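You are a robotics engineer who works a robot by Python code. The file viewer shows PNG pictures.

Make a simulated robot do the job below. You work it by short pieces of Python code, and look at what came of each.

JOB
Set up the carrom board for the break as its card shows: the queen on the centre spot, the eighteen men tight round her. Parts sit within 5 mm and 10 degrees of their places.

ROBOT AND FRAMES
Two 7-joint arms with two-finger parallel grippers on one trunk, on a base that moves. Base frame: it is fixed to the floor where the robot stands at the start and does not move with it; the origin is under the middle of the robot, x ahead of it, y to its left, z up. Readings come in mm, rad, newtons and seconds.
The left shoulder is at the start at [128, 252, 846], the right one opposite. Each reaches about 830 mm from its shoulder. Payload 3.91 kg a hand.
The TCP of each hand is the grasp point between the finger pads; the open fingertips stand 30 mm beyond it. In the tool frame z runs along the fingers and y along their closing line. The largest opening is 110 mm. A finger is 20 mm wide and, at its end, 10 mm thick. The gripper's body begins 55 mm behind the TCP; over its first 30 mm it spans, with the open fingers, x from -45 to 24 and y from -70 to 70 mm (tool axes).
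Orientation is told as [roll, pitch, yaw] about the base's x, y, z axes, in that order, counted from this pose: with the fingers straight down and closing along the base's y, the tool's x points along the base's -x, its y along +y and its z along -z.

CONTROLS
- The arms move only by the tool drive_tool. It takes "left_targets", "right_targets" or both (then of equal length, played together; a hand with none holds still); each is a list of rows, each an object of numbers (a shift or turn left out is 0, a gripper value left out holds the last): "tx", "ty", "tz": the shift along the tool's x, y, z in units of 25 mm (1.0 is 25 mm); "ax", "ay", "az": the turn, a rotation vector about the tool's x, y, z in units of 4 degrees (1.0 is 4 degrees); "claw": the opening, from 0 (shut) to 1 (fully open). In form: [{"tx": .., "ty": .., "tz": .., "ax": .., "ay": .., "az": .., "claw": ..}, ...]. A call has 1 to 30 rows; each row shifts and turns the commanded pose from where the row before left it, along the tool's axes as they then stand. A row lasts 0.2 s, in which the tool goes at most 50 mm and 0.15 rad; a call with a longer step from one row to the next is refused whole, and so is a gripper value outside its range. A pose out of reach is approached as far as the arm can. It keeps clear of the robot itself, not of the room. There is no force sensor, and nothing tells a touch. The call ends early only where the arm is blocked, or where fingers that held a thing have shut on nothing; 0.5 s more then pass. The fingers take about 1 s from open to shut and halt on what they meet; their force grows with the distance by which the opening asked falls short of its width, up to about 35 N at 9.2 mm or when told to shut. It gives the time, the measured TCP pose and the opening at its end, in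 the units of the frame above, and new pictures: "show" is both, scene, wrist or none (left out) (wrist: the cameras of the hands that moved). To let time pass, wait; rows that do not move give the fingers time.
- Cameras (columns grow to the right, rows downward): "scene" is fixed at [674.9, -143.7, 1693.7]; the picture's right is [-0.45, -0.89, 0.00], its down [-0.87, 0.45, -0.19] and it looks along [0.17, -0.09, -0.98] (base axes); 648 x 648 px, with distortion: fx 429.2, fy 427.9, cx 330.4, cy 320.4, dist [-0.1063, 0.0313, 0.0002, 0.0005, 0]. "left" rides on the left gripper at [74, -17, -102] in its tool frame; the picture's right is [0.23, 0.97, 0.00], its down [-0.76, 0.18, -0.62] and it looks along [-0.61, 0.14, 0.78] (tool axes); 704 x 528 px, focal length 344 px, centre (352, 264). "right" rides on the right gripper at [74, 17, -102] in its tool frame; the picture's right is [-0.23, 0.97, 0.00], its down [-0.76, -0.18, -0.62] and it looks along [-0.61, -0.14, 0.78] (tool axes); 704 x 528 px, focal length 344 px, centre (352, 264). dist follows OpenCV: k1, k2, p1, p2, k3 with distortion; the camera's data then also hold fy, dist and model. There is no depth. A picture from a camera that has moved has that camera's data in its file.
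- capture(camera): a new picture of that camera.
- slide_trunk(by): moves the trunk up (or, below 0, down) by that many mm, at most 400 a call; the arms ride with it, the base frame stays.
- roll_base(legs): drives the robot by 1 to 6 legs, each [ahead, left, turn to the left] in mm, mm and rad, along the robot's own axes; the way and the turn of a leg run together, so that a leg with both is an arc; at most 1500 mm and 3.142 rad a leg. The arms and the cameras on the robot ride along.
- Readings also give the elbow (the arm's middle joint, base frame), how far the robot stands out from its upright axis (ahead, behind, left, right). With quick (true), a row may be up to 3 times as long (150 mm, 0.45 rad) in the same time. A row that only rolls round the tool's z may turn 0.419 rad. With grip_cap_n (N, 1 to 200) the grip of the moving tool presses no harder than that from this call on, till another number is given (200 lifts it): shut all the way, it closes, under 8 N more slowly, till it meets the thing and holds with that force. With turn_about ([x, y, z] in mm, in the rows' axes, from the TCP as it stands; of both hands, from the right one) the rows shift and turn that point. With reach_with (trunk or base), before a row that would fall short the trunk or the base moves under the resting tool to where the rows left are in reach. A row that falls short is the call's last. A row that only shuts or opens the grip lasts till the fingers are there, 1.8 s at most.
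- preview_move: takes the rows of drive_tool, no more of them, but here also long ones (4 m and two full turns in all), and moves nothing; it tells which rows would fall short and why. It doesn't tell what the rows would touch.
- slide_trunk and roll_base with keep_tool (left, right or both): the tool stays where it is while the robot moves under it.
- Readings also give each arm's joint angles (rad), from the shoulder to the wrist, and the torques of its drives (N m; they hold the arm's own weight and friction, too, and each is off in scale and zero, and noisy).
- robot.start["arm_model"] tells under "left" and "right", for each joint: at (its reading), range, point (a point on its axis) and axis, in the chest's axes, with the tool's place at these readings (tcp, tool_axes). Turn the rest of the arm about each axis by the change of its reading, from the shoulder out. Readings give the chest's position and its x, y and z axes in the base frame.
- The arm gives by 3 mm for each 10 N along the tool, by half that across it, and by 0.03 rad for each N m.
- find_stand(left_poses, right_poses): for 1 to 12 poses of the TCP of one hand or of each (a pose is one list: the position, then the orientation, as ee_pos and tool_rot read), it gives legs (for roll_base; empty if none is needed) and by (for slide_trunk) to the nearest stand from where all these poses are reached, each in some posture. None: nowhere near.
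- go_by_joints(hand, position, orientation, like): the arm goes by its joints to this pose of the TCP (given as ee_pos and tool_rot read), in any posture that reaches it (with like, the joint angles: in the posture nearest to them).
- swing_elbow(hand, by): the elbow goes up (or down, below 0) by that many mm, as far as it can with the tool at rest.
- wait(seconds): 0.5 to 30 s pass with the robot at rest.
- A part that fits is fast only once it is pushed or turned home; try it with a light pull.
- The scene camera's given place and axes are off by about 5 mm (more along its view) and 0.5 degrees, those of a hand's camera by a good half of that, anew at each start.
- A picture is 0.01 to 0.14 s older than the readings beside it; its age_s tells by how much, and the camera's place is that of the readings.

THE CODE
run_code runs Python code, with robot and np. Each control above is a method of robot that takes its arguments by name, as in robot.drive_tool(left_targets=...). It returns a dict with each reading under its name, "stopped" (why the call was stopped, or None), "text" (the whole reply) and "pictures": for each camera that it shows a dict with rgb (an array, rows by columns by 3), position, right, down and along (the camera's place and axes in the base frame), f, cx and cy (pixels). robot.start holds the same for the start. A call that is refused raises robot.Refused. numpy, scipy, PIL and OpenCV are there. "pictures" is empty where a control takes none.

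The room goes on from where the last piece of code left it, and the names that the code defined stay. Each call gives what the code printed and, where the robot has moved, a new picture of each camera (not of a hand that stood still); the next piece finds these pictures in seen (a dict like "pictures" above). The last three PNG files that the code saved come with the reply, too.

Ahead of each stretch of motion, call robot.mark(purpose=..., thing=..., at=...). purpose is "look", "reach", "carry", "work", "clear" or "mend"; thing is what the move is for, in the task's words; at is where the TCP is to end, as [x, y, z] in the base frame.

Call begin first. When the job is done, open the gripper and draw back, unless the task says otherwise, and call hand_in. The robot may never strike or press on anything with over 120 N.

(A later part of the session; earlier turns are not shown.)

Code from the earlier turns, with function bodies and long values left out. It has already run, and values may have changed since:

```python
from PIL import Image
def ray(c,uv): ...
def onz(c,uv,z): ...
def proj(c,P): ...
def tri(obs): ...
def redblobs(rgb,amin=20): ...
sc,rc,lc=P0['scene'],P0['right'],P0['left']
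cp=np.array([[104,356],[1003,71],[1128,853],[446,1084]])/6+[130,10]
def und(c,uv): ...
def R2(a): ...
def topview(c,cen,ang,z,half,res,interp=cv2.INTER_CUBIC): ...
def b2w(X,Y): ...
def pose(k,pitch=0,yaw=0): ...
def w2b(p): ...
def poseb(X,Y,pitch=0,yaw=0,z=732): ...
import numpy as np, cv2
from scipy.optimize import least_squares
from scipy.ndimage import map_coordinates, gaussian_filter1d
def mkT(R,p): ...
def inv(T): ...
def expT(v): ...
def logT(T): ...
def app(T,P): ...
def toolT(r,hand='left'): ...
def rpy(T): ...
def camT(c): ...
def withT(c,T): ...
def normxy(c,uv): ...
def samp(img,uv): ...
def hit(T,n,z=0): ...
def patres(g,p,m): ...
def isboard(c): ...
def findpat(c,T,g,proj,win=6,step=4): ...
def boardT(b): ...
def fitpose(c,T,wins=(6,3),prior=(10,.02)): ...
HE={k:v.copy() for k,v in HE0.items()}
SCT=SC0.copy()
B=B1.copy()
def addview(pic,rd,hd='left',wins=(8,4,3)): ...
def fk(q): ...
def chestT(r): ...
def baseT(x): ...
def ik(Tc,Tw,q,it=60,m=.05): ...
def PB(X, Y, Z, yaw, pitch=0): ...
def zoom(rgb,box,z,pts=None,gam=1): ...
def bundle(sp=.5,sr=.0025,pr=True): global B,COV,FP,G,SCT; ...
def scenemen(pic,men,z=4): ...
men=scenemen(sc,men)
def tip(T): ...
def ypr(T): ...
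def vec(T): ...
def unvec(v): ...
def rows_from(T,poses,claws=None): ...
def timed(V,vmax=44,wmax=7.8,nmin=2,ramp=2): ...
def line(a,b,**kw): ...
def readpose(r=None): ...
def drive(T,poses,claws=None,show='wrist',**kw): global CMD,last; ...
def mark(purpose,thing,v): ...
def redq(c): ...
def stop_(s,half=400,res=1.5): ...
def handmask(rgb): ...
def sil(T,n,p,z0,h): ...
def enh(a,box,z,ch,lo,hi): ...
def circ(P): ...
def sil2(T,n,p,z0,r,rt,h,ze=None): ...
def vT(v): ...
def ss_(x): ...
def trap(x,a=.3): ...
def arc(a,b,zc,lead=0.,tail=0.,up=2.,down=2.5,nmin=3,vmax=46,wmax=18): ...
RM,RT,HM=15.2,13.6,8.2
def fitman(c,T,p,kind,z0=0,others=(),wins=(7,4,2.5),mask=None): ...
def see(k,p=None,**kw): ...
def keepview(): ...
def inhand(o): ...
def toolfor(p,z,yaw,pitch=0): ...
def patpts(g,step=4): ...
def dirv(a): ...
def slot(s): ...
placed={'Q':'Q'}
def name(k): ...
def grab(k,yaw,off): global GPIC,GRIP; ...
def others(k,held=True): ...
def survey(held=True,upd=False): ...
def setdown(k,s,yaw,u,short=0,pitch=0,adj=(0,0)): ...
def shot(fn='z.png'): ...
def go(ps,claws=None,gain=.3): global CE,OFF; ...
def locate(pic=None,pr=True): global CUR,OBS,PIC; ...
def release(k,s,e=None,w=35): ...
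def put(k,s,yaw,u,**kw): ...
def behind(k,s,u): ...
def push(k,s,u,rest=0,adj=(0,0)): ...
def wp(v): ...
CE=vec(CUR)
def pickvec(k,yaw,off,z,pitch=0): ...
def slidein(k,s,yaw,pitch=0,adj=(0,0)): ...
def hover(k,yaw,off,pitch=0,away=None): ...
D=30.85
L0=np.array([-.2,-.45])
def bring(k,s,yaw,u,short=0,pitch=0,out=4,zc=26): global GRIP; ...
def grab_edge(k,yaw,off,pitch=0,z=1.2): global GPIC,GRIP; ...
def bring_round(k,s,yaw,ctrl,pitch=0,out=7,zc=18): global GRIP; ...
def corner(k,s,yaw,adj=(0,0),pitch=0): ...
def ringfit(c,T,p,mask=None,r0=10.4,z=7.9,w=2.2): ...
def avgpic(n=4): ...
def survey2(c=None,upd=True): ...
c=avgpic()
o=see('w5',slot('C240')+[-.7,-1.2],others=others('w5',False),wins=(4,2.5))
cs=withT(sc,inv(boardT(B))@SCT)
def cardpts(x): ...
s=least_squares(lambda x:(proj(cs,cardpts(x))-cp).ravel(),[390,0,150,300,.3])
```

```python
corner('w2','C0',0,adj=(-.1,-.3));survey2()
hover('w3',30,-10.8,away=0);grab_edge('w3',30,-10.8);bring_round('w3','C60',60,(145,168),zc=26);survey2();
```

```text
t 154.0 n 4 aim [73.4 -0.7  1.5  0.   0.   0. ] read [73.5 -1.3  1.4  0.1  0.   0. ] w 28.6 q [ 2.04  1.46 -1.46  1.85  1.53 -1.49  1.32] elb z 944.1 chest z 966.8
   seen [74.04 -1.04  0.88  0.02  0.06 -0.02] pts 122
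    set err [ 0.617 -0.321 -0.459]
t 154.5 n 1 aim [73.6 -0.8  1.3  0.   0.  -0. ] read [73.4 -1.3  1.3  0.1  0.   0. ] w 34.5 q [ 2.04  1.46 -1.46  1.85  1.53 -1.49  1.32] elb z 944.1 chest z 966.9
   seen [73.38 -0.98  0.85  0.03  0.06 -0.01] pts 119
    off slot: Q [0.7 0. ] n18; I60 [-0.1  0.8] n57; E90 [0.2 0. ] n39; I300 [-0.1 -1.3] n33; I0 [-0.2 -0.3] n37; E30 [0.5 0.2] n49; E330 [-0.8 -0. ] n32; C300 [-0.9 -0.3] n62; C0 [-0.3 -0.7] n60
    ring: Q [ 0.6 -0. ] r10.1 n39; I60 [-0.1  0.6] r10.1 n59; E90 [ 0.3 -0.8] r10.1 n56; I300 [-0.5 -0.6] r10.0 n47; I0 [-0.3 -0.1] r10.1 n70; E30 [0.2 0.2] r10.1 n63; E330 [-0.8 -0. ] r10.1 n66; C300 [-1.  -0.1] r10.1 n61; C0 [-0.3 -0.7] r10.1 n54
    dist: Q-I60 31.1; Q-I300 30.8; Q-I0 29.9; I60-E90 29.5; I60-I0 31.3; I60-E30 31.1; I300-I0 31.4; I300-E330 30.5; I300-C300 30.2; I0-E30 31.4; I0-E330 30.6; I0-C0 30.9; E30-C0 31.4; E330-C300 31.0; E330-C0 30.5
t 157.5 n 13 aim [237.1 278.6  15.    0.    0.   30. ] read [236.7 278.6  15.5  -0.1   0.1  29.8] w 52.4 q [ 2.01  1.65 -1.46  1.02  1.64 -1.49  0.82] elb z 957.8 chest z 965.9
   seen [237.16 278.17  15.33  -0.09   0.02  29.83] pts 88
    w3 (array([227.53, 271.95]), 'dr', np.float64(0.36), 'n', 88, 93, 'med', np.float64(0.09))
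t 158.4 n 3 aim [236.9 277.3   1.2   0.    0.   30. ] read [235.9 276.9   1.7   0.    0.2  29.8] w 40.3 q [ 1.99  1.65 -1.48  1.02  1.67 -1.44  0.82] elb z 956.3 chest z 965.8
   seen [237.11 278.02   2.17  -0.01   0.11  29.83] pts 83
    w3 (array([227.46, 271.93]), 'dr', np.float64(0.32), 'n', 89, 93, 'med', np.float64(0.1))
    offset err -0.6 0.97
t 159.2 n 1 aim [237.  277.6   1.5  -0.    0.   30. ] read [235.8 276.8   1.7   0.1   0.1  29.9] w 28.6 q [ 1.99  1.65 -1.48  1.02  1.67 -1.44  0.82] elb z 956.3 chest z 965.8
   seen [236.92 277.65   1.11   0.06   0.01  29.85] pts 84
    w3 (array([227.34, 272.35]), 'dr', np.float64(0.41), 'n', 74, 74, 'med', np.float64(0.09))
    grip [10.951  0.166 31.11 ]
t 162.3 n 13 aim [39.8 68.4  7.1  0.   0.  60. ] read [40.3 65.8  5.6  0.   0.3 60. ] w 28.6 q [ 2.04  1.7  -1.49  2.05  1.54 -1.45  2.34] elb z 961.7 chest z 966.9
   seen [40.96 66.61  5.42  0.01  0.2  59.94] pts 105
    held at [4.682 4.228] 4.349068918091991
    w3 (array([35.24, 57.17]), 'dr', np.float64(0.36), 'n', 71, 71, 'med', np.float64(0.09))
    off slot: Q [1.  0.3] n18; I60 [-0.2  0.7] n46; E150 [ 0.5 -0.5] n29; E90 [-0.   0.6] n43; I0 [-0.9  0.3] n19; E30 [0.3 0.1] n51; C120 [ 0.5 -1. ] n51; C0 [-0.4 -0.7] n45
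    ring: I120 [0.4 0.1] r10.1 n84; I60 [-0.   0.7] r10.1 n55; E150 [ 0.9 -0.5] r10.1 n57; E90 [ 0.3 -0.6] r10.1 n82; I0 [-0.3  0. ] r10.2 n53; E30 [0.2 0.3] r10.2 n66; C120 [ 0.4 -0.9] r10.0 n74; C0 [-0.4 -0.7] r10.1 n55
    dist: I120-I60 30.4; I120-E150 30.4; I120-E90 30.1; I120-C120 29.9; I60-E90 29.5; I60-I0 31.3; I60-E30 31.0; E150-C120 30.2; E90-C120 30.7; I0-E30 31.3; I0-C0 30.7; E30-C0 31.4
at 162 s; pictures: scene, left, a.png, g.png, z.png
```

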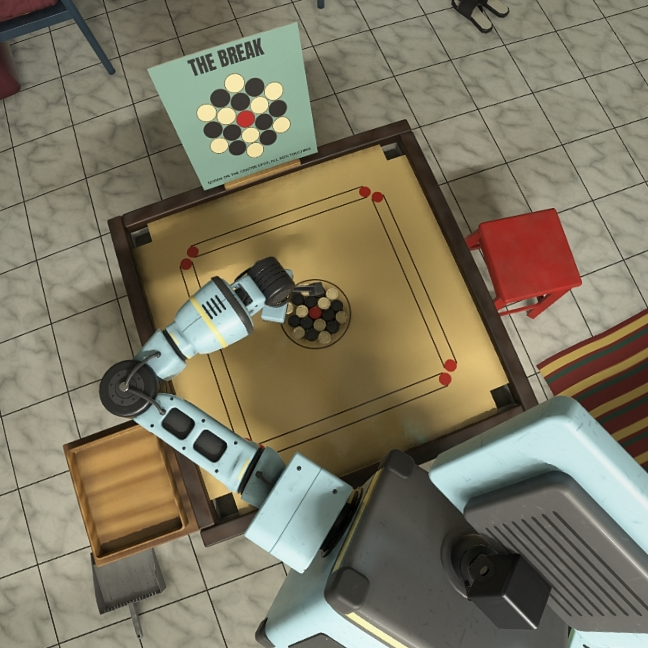

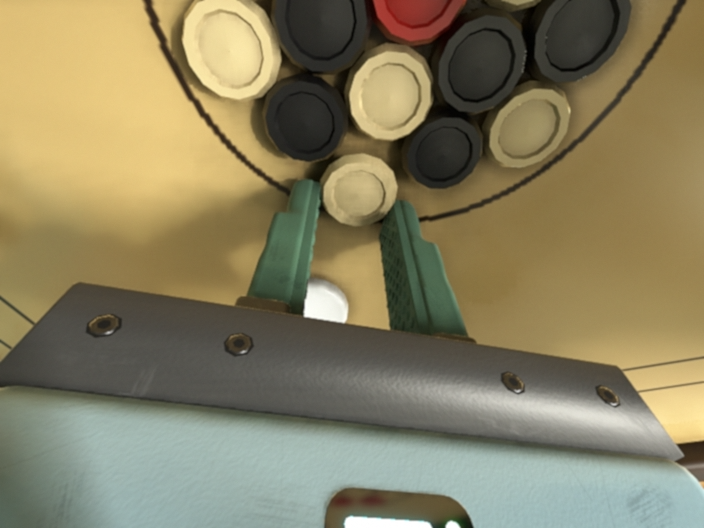

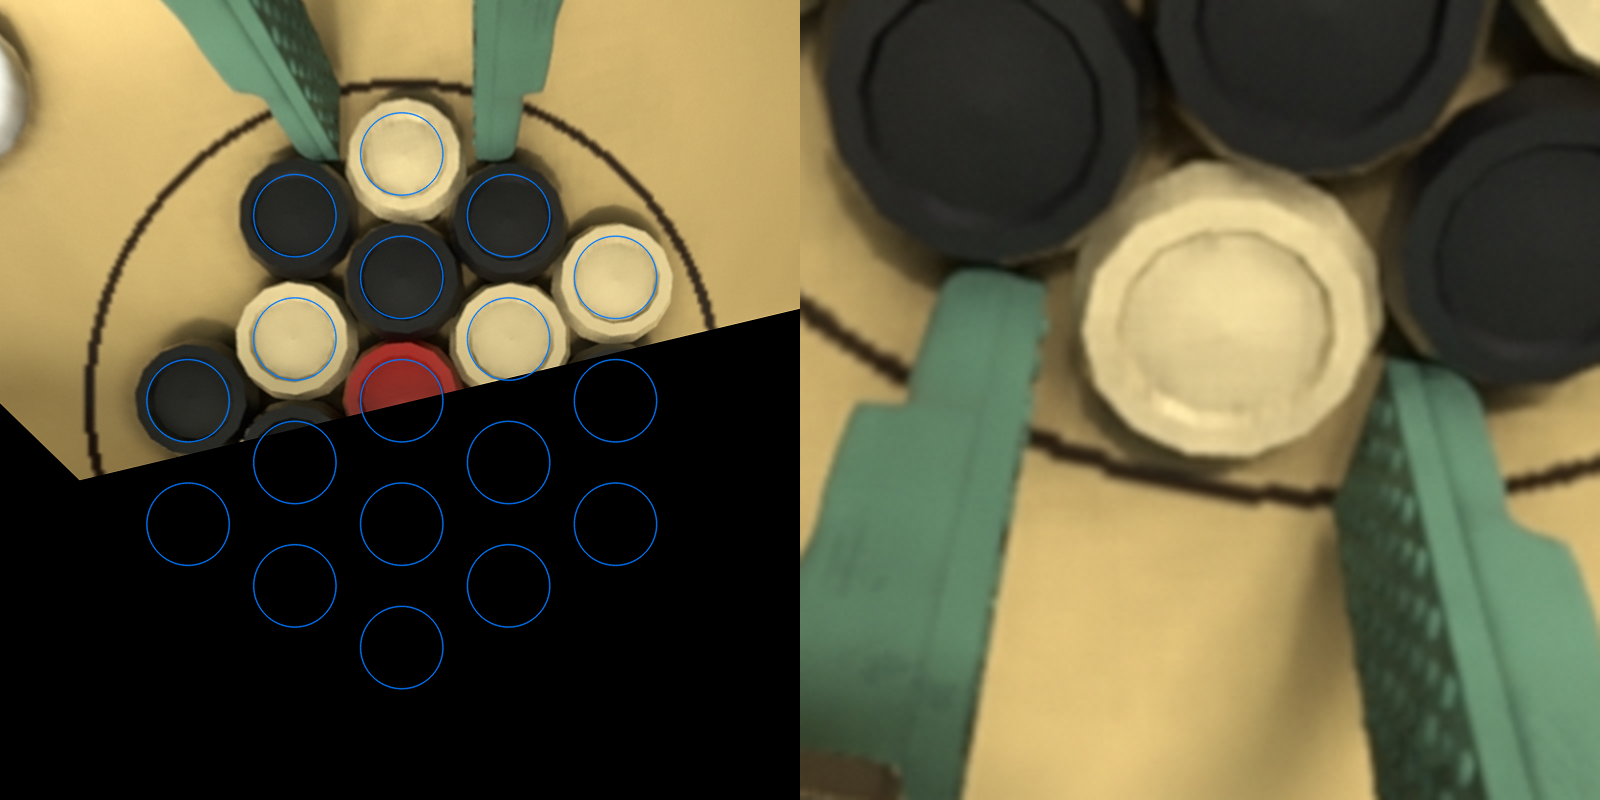

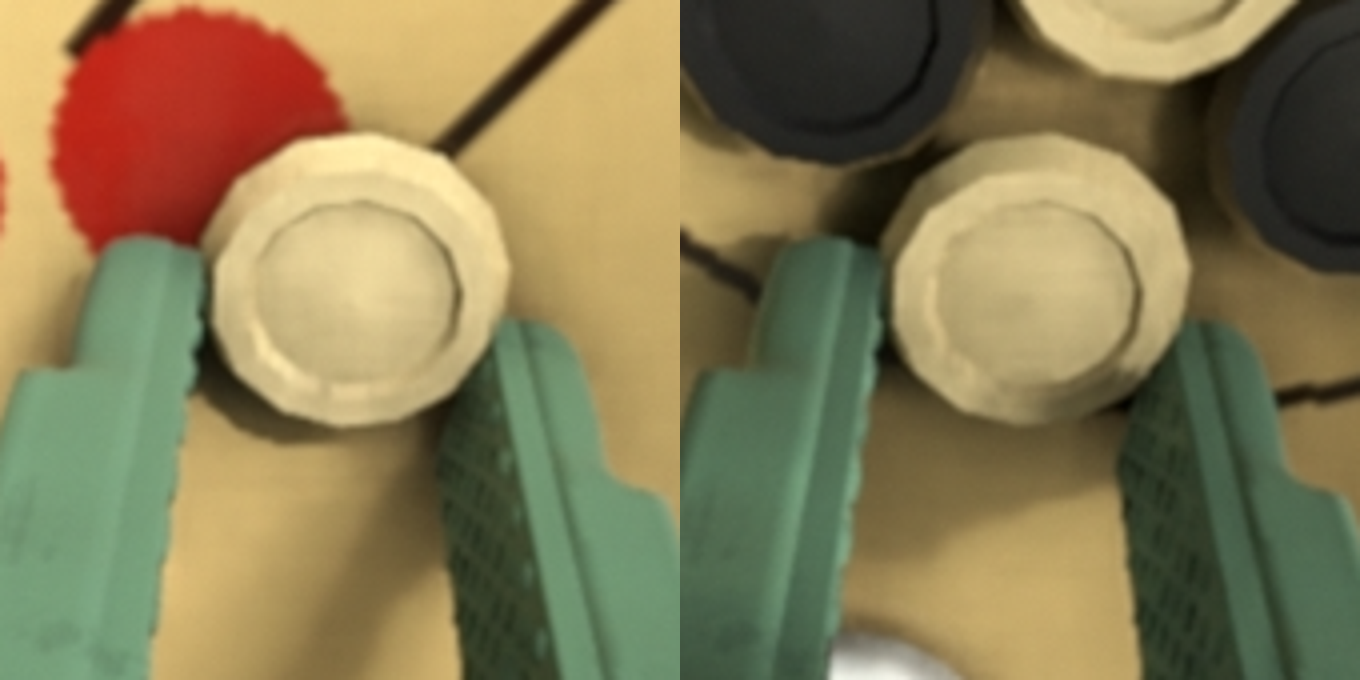

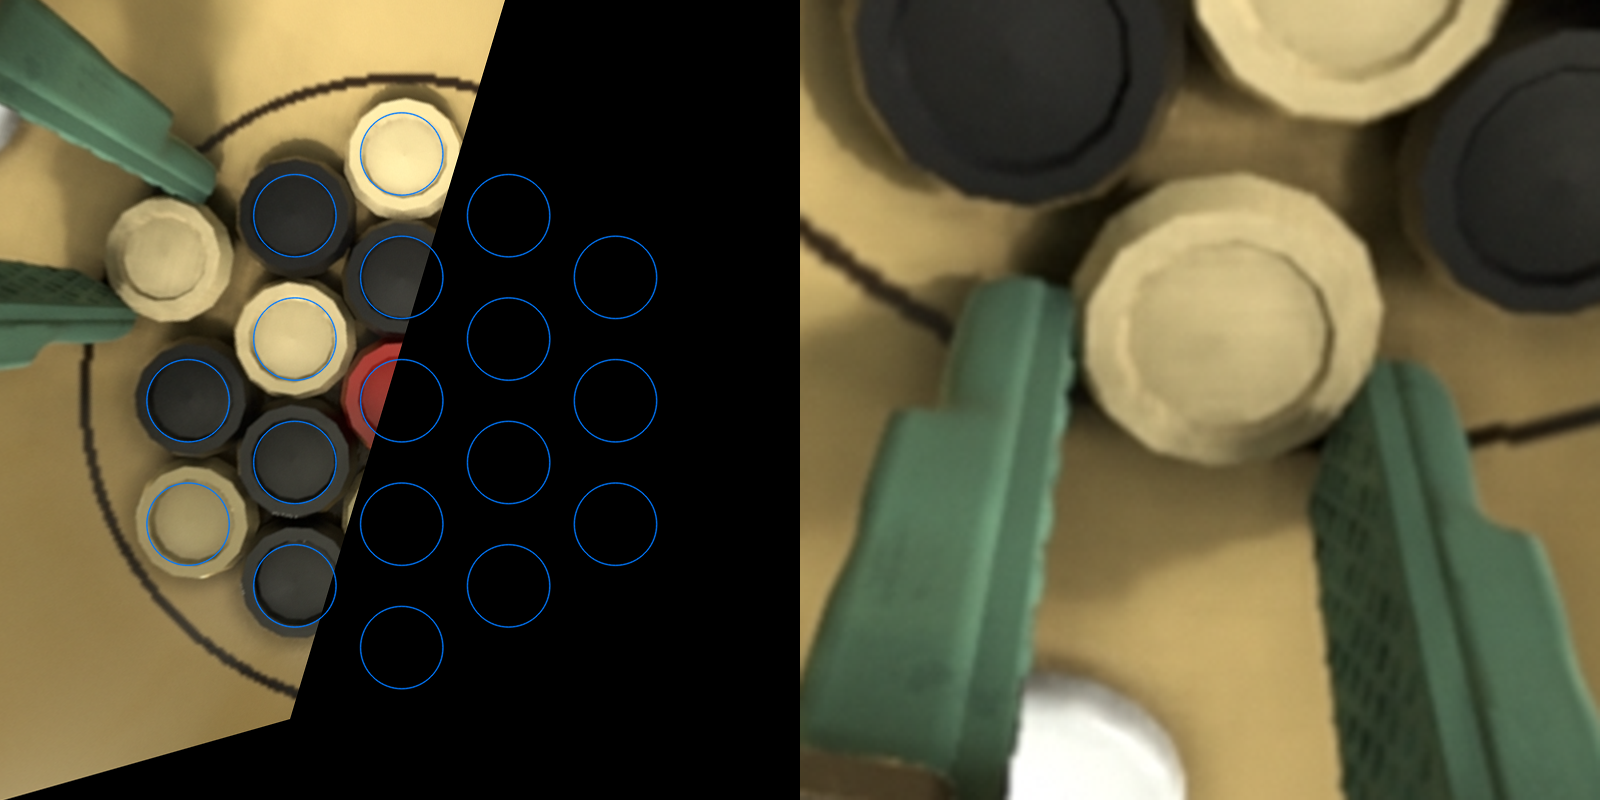

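```python
CE[:3]+=[.15,-.3,-.3]
corner('w3','C60',60,adj=(-.1,0));survey2();
```

```text
t 163.4 n 4 aim [36.3 62.4  1.2  0.   0.  60. ] read [36.4 62.4  0.2  0.   0.3 60. ] w 28.6 q [ 2.02  1.69 -1.49  2.06  1.53 -1.44  2.36] elb z 957.6 chest z 966.9
   seen [36.57 62.79  0.9  -0.02  0.21 59.93] pts 106
    set err [ 0.293  0.372 -0.174]
t 164.2 n 1 aim [36.4 62.5  1.1 -0.   0.1 60. ] read [36.4 62.4  0.1  0.   0.3 60. ] w 34.5 q [ 2.02  1.69 -1.49  2.06  1.53 -1.44  2.36] elb z 957.6 chest z 966.9
   seen [36.35 62.43  0.85 -0.01  0.19 59.92] pts 103
    off slot: Q [0.6 0.5] n20; I60 [-0.3  0.5] n35; E150 [ 0.5 -0.4] n36; E90 [-0.1  0.4] n34; I0 [-0.8  0.3] n20; E30 [0.2 0.3] n34; C120 [ 0.3 -1. ] n52; C0 [-0.4 -0.6] n58; C60 [-0.1  0. ] n52
    ring: Q [0.6 0.2] r10.1 n43; I120 [0.3 0. ] r10.1 n77; I60 [-0.2  0.4] r10.1 n55; E150 [ 0.9 -0.5] r10.2 n77; E90 [ 0.3 -0.7] r10.2 n68; I0 [-0.3  0. ] r10.2 n73; E30 [0.1 0.3] r10.2 n66; C120 [ 0.5 -1. ] r10.1 n68; C0 [-0.5 -0.6] r10.1 n56; C60 [-0.1  0.1] r10.1 n52
    dist: Q-I120 30.9; Q-I60 30.7; Q-I0 30.0; I120-I60 30.3; I120-E150 30.3; I120-E90 30.2; I120-C120 29.8; I60-E90 29.6; I60-I0 31.2; I60-E30 31.2; I60-C60 30.6; E150-C120 30.2; E90-C120 30.7; E90-C60 30.5; I0-E30 31.3; I0-C0 30.7; E30-C0 31.3; E30-C60 30.8
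at 164 s; pictures: scene, left, a.png
```

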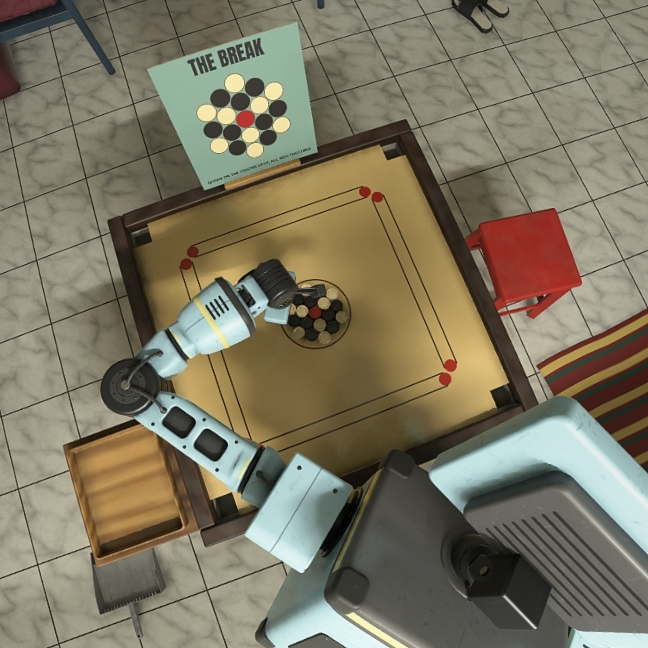

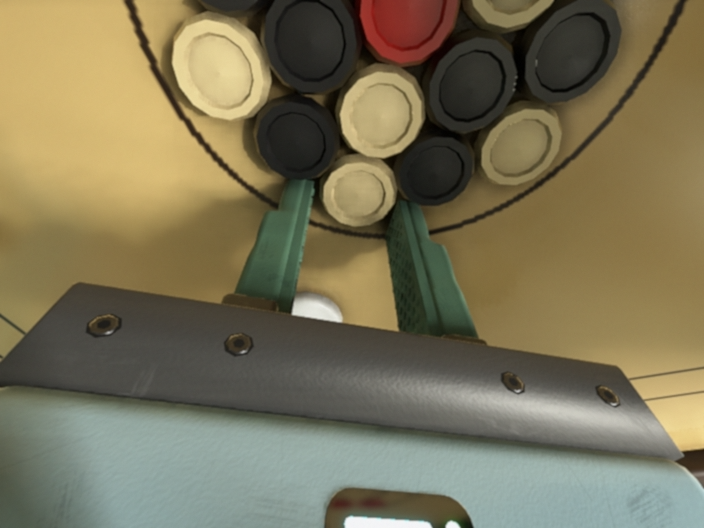

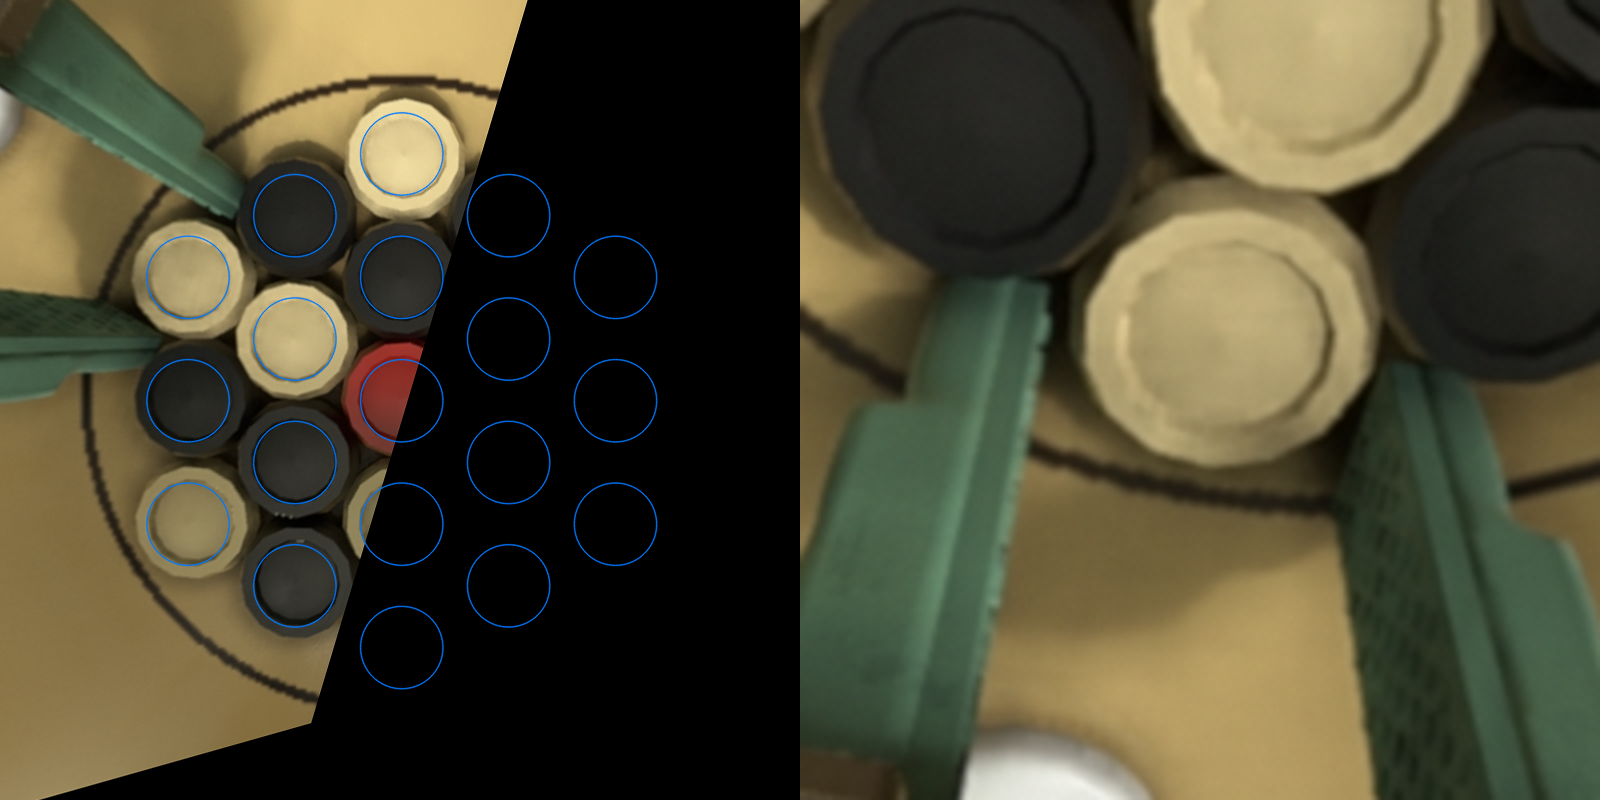

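```python
a=CE.copy();b=np.array([-60,-100,155,0,0,60.]);mark('clear','the men round the queen',b)
a1=a+np.r_[2*dirv(60),1.5,0,0,0];a2=a+np.r_[3*dirv(60),14,0,0,0]
t=np.linspace(0,1,40)[:,None];ctl=a2+[0,0,110,0,0,0]
ps=[unvec(a1),unvec(a2)]+timed((1-t)**2*a2+2*t*(1-t)*ctl+t*t*b,ramp=1.5)
cl=[None,None,None]+list(np.linspace(50,110,len(ps)-4))+[110]
go(ps,cl);c=avgpic(6);out=survey2(c)
print(len(out),'missing',[s for s in placed.values() if s not in out])
for pitch in(30,31):
    print(pitch,{s:round(float(np.linalg.norm(men[j]-(slot(s)-L0)*pitch/D)),1) for j,s in placed.items()})
cu=dict(c);cu['rgb']=c['rgb'].round().astype(np.uint8)
tv_=topview(withT(cu,CUR@HE['left']),np.zeros(2),0,HM,112.5,4)
Image.fromarray(np.hstack([tv_,np.array(Image.open('cardrect.png'))])).save('final.png')
s=robot.capture(camera='scene')['pictures']['scene'];Image.fromarray(stop_(s)).save('top.png')
```

```text
t 166.6 n 10 aim [ -60. -100.  155.    0.    0.   60.] read [ -58.4 -100.4  153.8   -0.1   -0.1   60. ] w 109.7 q [ 2.29  1.14 -1.26  2.05  1.76 -1.88  2.92] elb z 970.8 chest z 967.3
   seen [ -58.96 -100.1   153.46   -0.08   -0.23   60.09] pts 459
    ring: Q [ 0.1 -0.2] r10.0 n48; I180 [ 0.3 -0.5] r10.1 n48; I240 [-0.2 -0.7] r10.1 n73; I120 [-0.1 -0.3] r10.1 n58; I60 [-0.6  0.2] r10.1 n39; E210 [-0.1 -0.5] r10.1 n72; E150 [ 0.4 -0.9] r10.1 n61; C180 [-0.2 -0.4] r9.9 n56; E90 [-0.2 -0.7] r10.1 n39; I300 [-0.7 -0.8] r10.0 n38; I0 [-0.6 -0.3] r10.1 n35; E30 [-0.1  0.1] r10.1 n35; E330 [-0.9 -0.4] r10.2 n51; E270 [-1.1 -0.9] r10.1 n72; C300 [-1.3 -0.7] r10.2 n54; C240 [-0.5 -1.1] r10.0 n64; C120 [ 0.  -1.2] r10.1 n39; C0 [-0.8 -1.2] r10.4 n33; C60 [-0.6 -0.6] r10.2 n35
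    dist: Q-I180 30.6; Q-I240 31.4; Q-I120 30.8; Q-I60 30.8; Q-I300 31.0; Q-I0 30.2; I180-I240 30.7; I180-I120 30.8; I180-E210 31.0; I180-E150 30.6; I180-C180 31.4; I240-E210 30.8; I240-I300 30.4; I240-E270 30.6; I240-C240 31.4; I120-I60 30.3; I120-E150 30.4; I120-E90 30.4; I120-C120 30.0; I60-E90 29.8; I60-I0 31.3; I60-E30 31.4; I60-C60 30.2; E210-C180 31.0; E210-C240 31.2; E150-C180 30.7; E150-C120 30.4; E90-C120 30.7; E90-C60 30.4; I300-I0 31.4; I300-E330 30.6; I300-E270 31.1; I300-C300 30.4; I0-E30 31.4; I0-E330 30.8; I0-C0 30.6; E30-C0 31.7; E30-C60 30.5; E330-C300 31.3; E330-C0 30.2; E270-C300 30.6; E270-C240 30.3
19 missing []
30 {'Q': 0.6, 'I180': 1.2, 'I240': 2.0, 'I120': 0.7, 'I60': 0.6, 'E210': 2.3, 'E150': 1.2, 'C180': 2.2, 'E90': 0.5, 'I300': 2.0, 'I0': 0.7, 'E30': 1.1, 'E330': 1.6, 'E270': 3.1, 'C300': 2.7, 'C240': 3.5, 'C120': 1.1, 'C0': 1.8, 'C60': 0.4}
31 {'Q': 0.6, 'I180': 1.0, 'I240': 1.0, 'I120': 0.9, 'I60': 1.0, 'E210': 0.8, 'E150': 1.5, 'C180': 0.8, 'E90': 1.5, 'I300': 1.5, 'I0': 1.2, 'E30': 0.7, 'E330': 1.5, 'E270': 1.7, 'C300': 1.9, 'C240': 1.5, 'C120': 1.9, 'C0': 2.1, 'C60': 1.6}
at 167 s; pictures: scene, left, final.png, top.png
```

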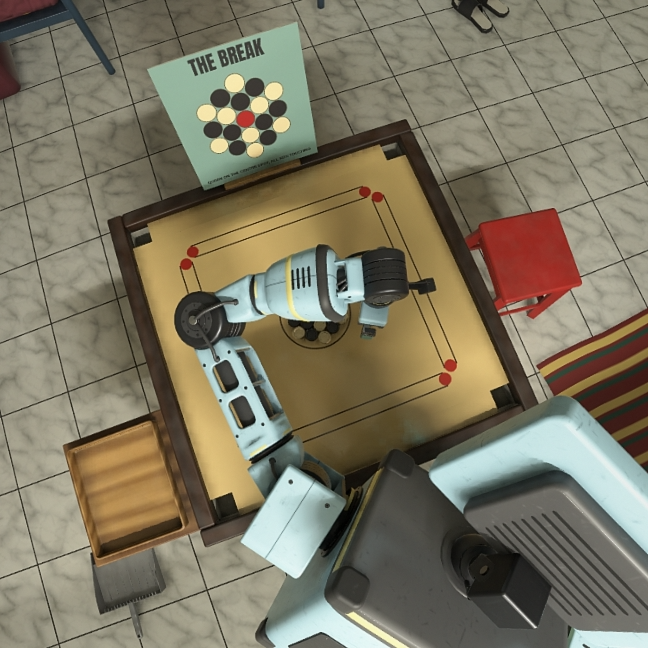

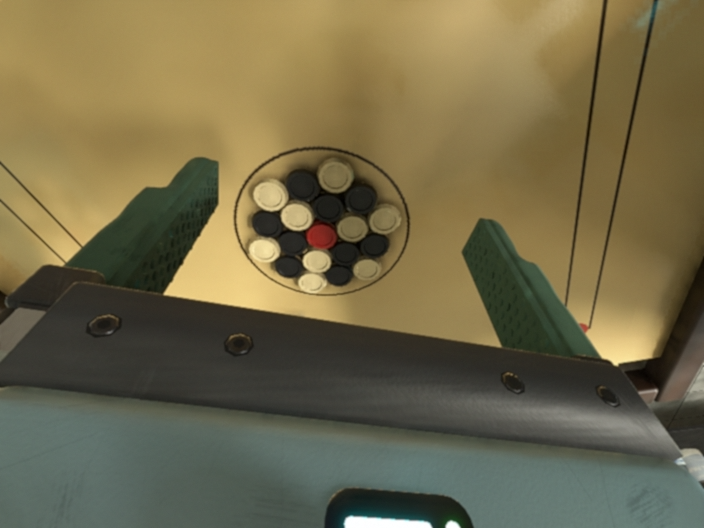

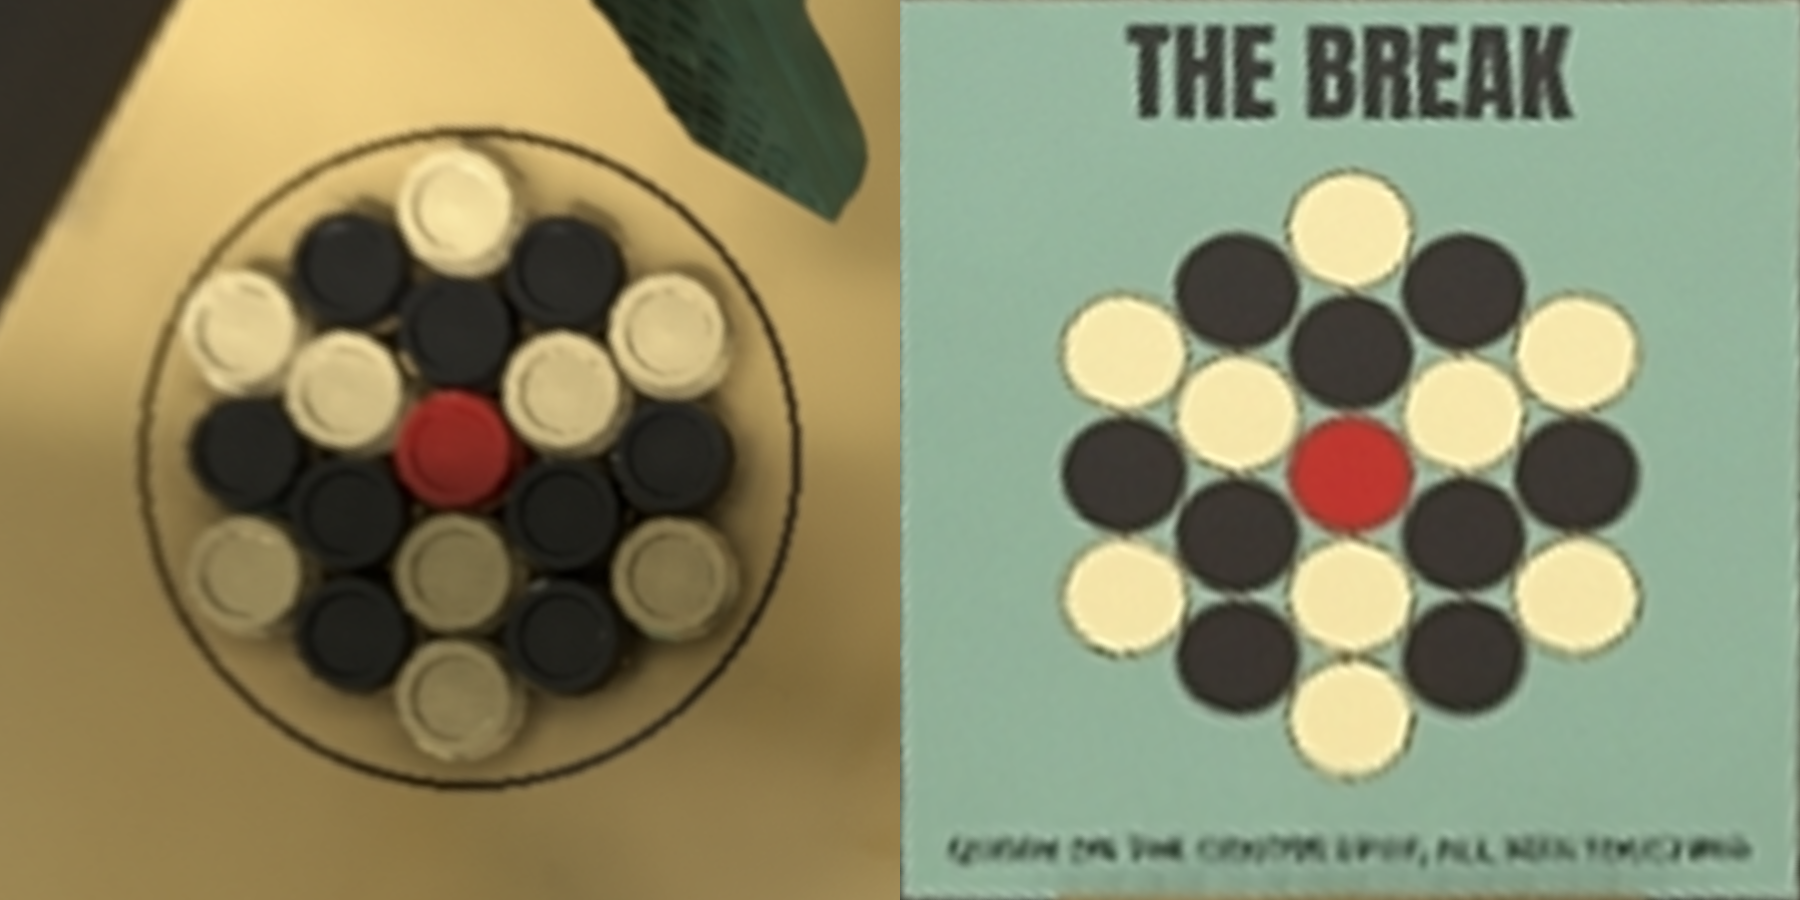

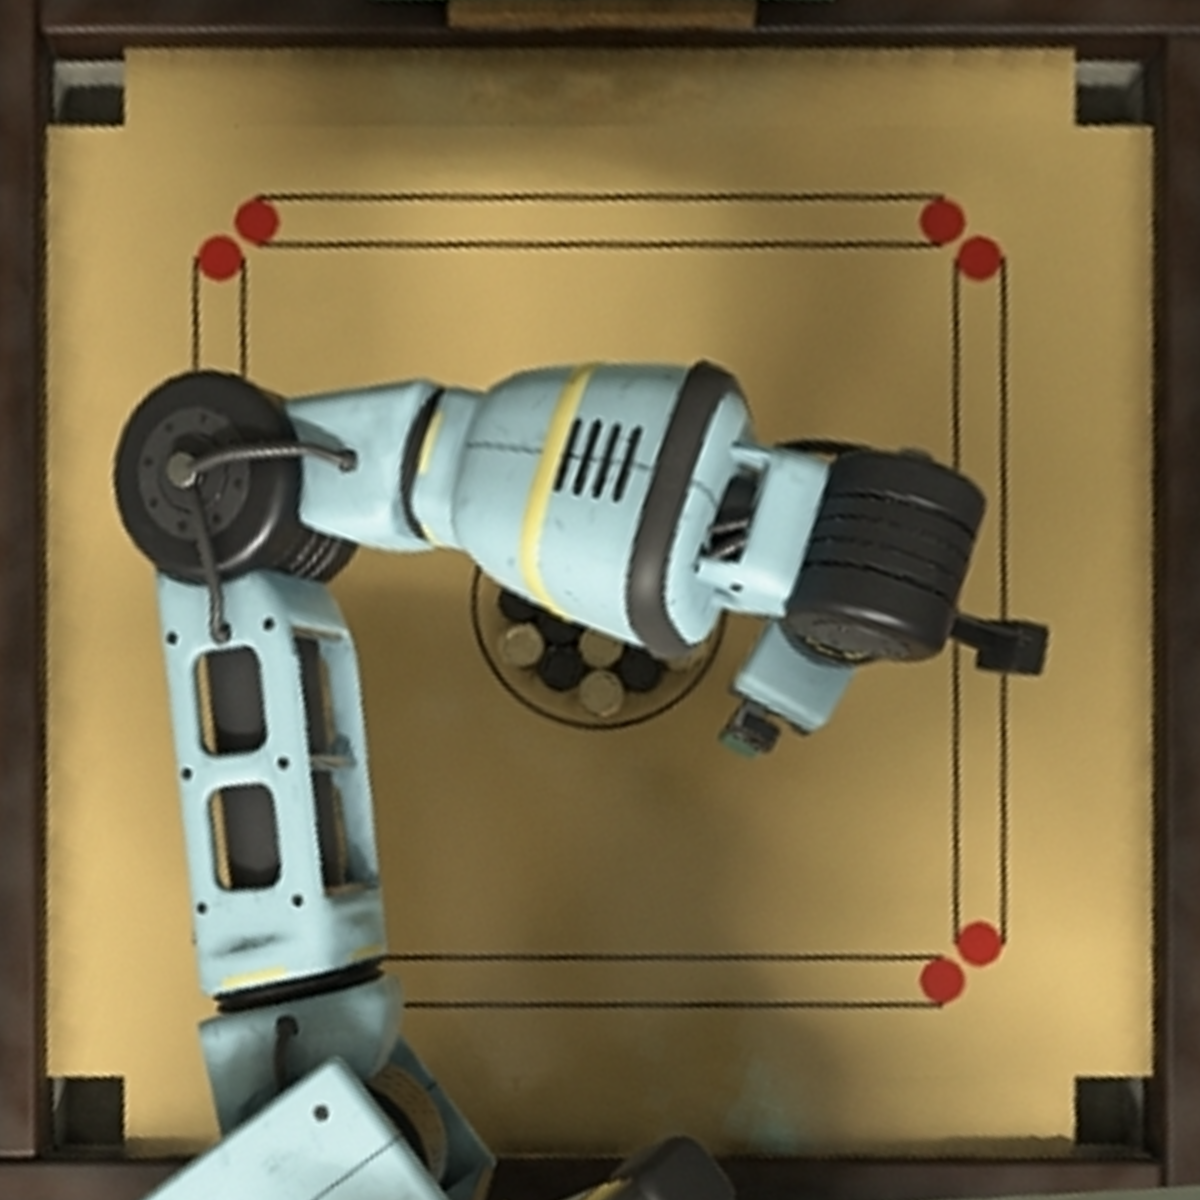

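Request:
hand_in()

```text
Handed in.
```

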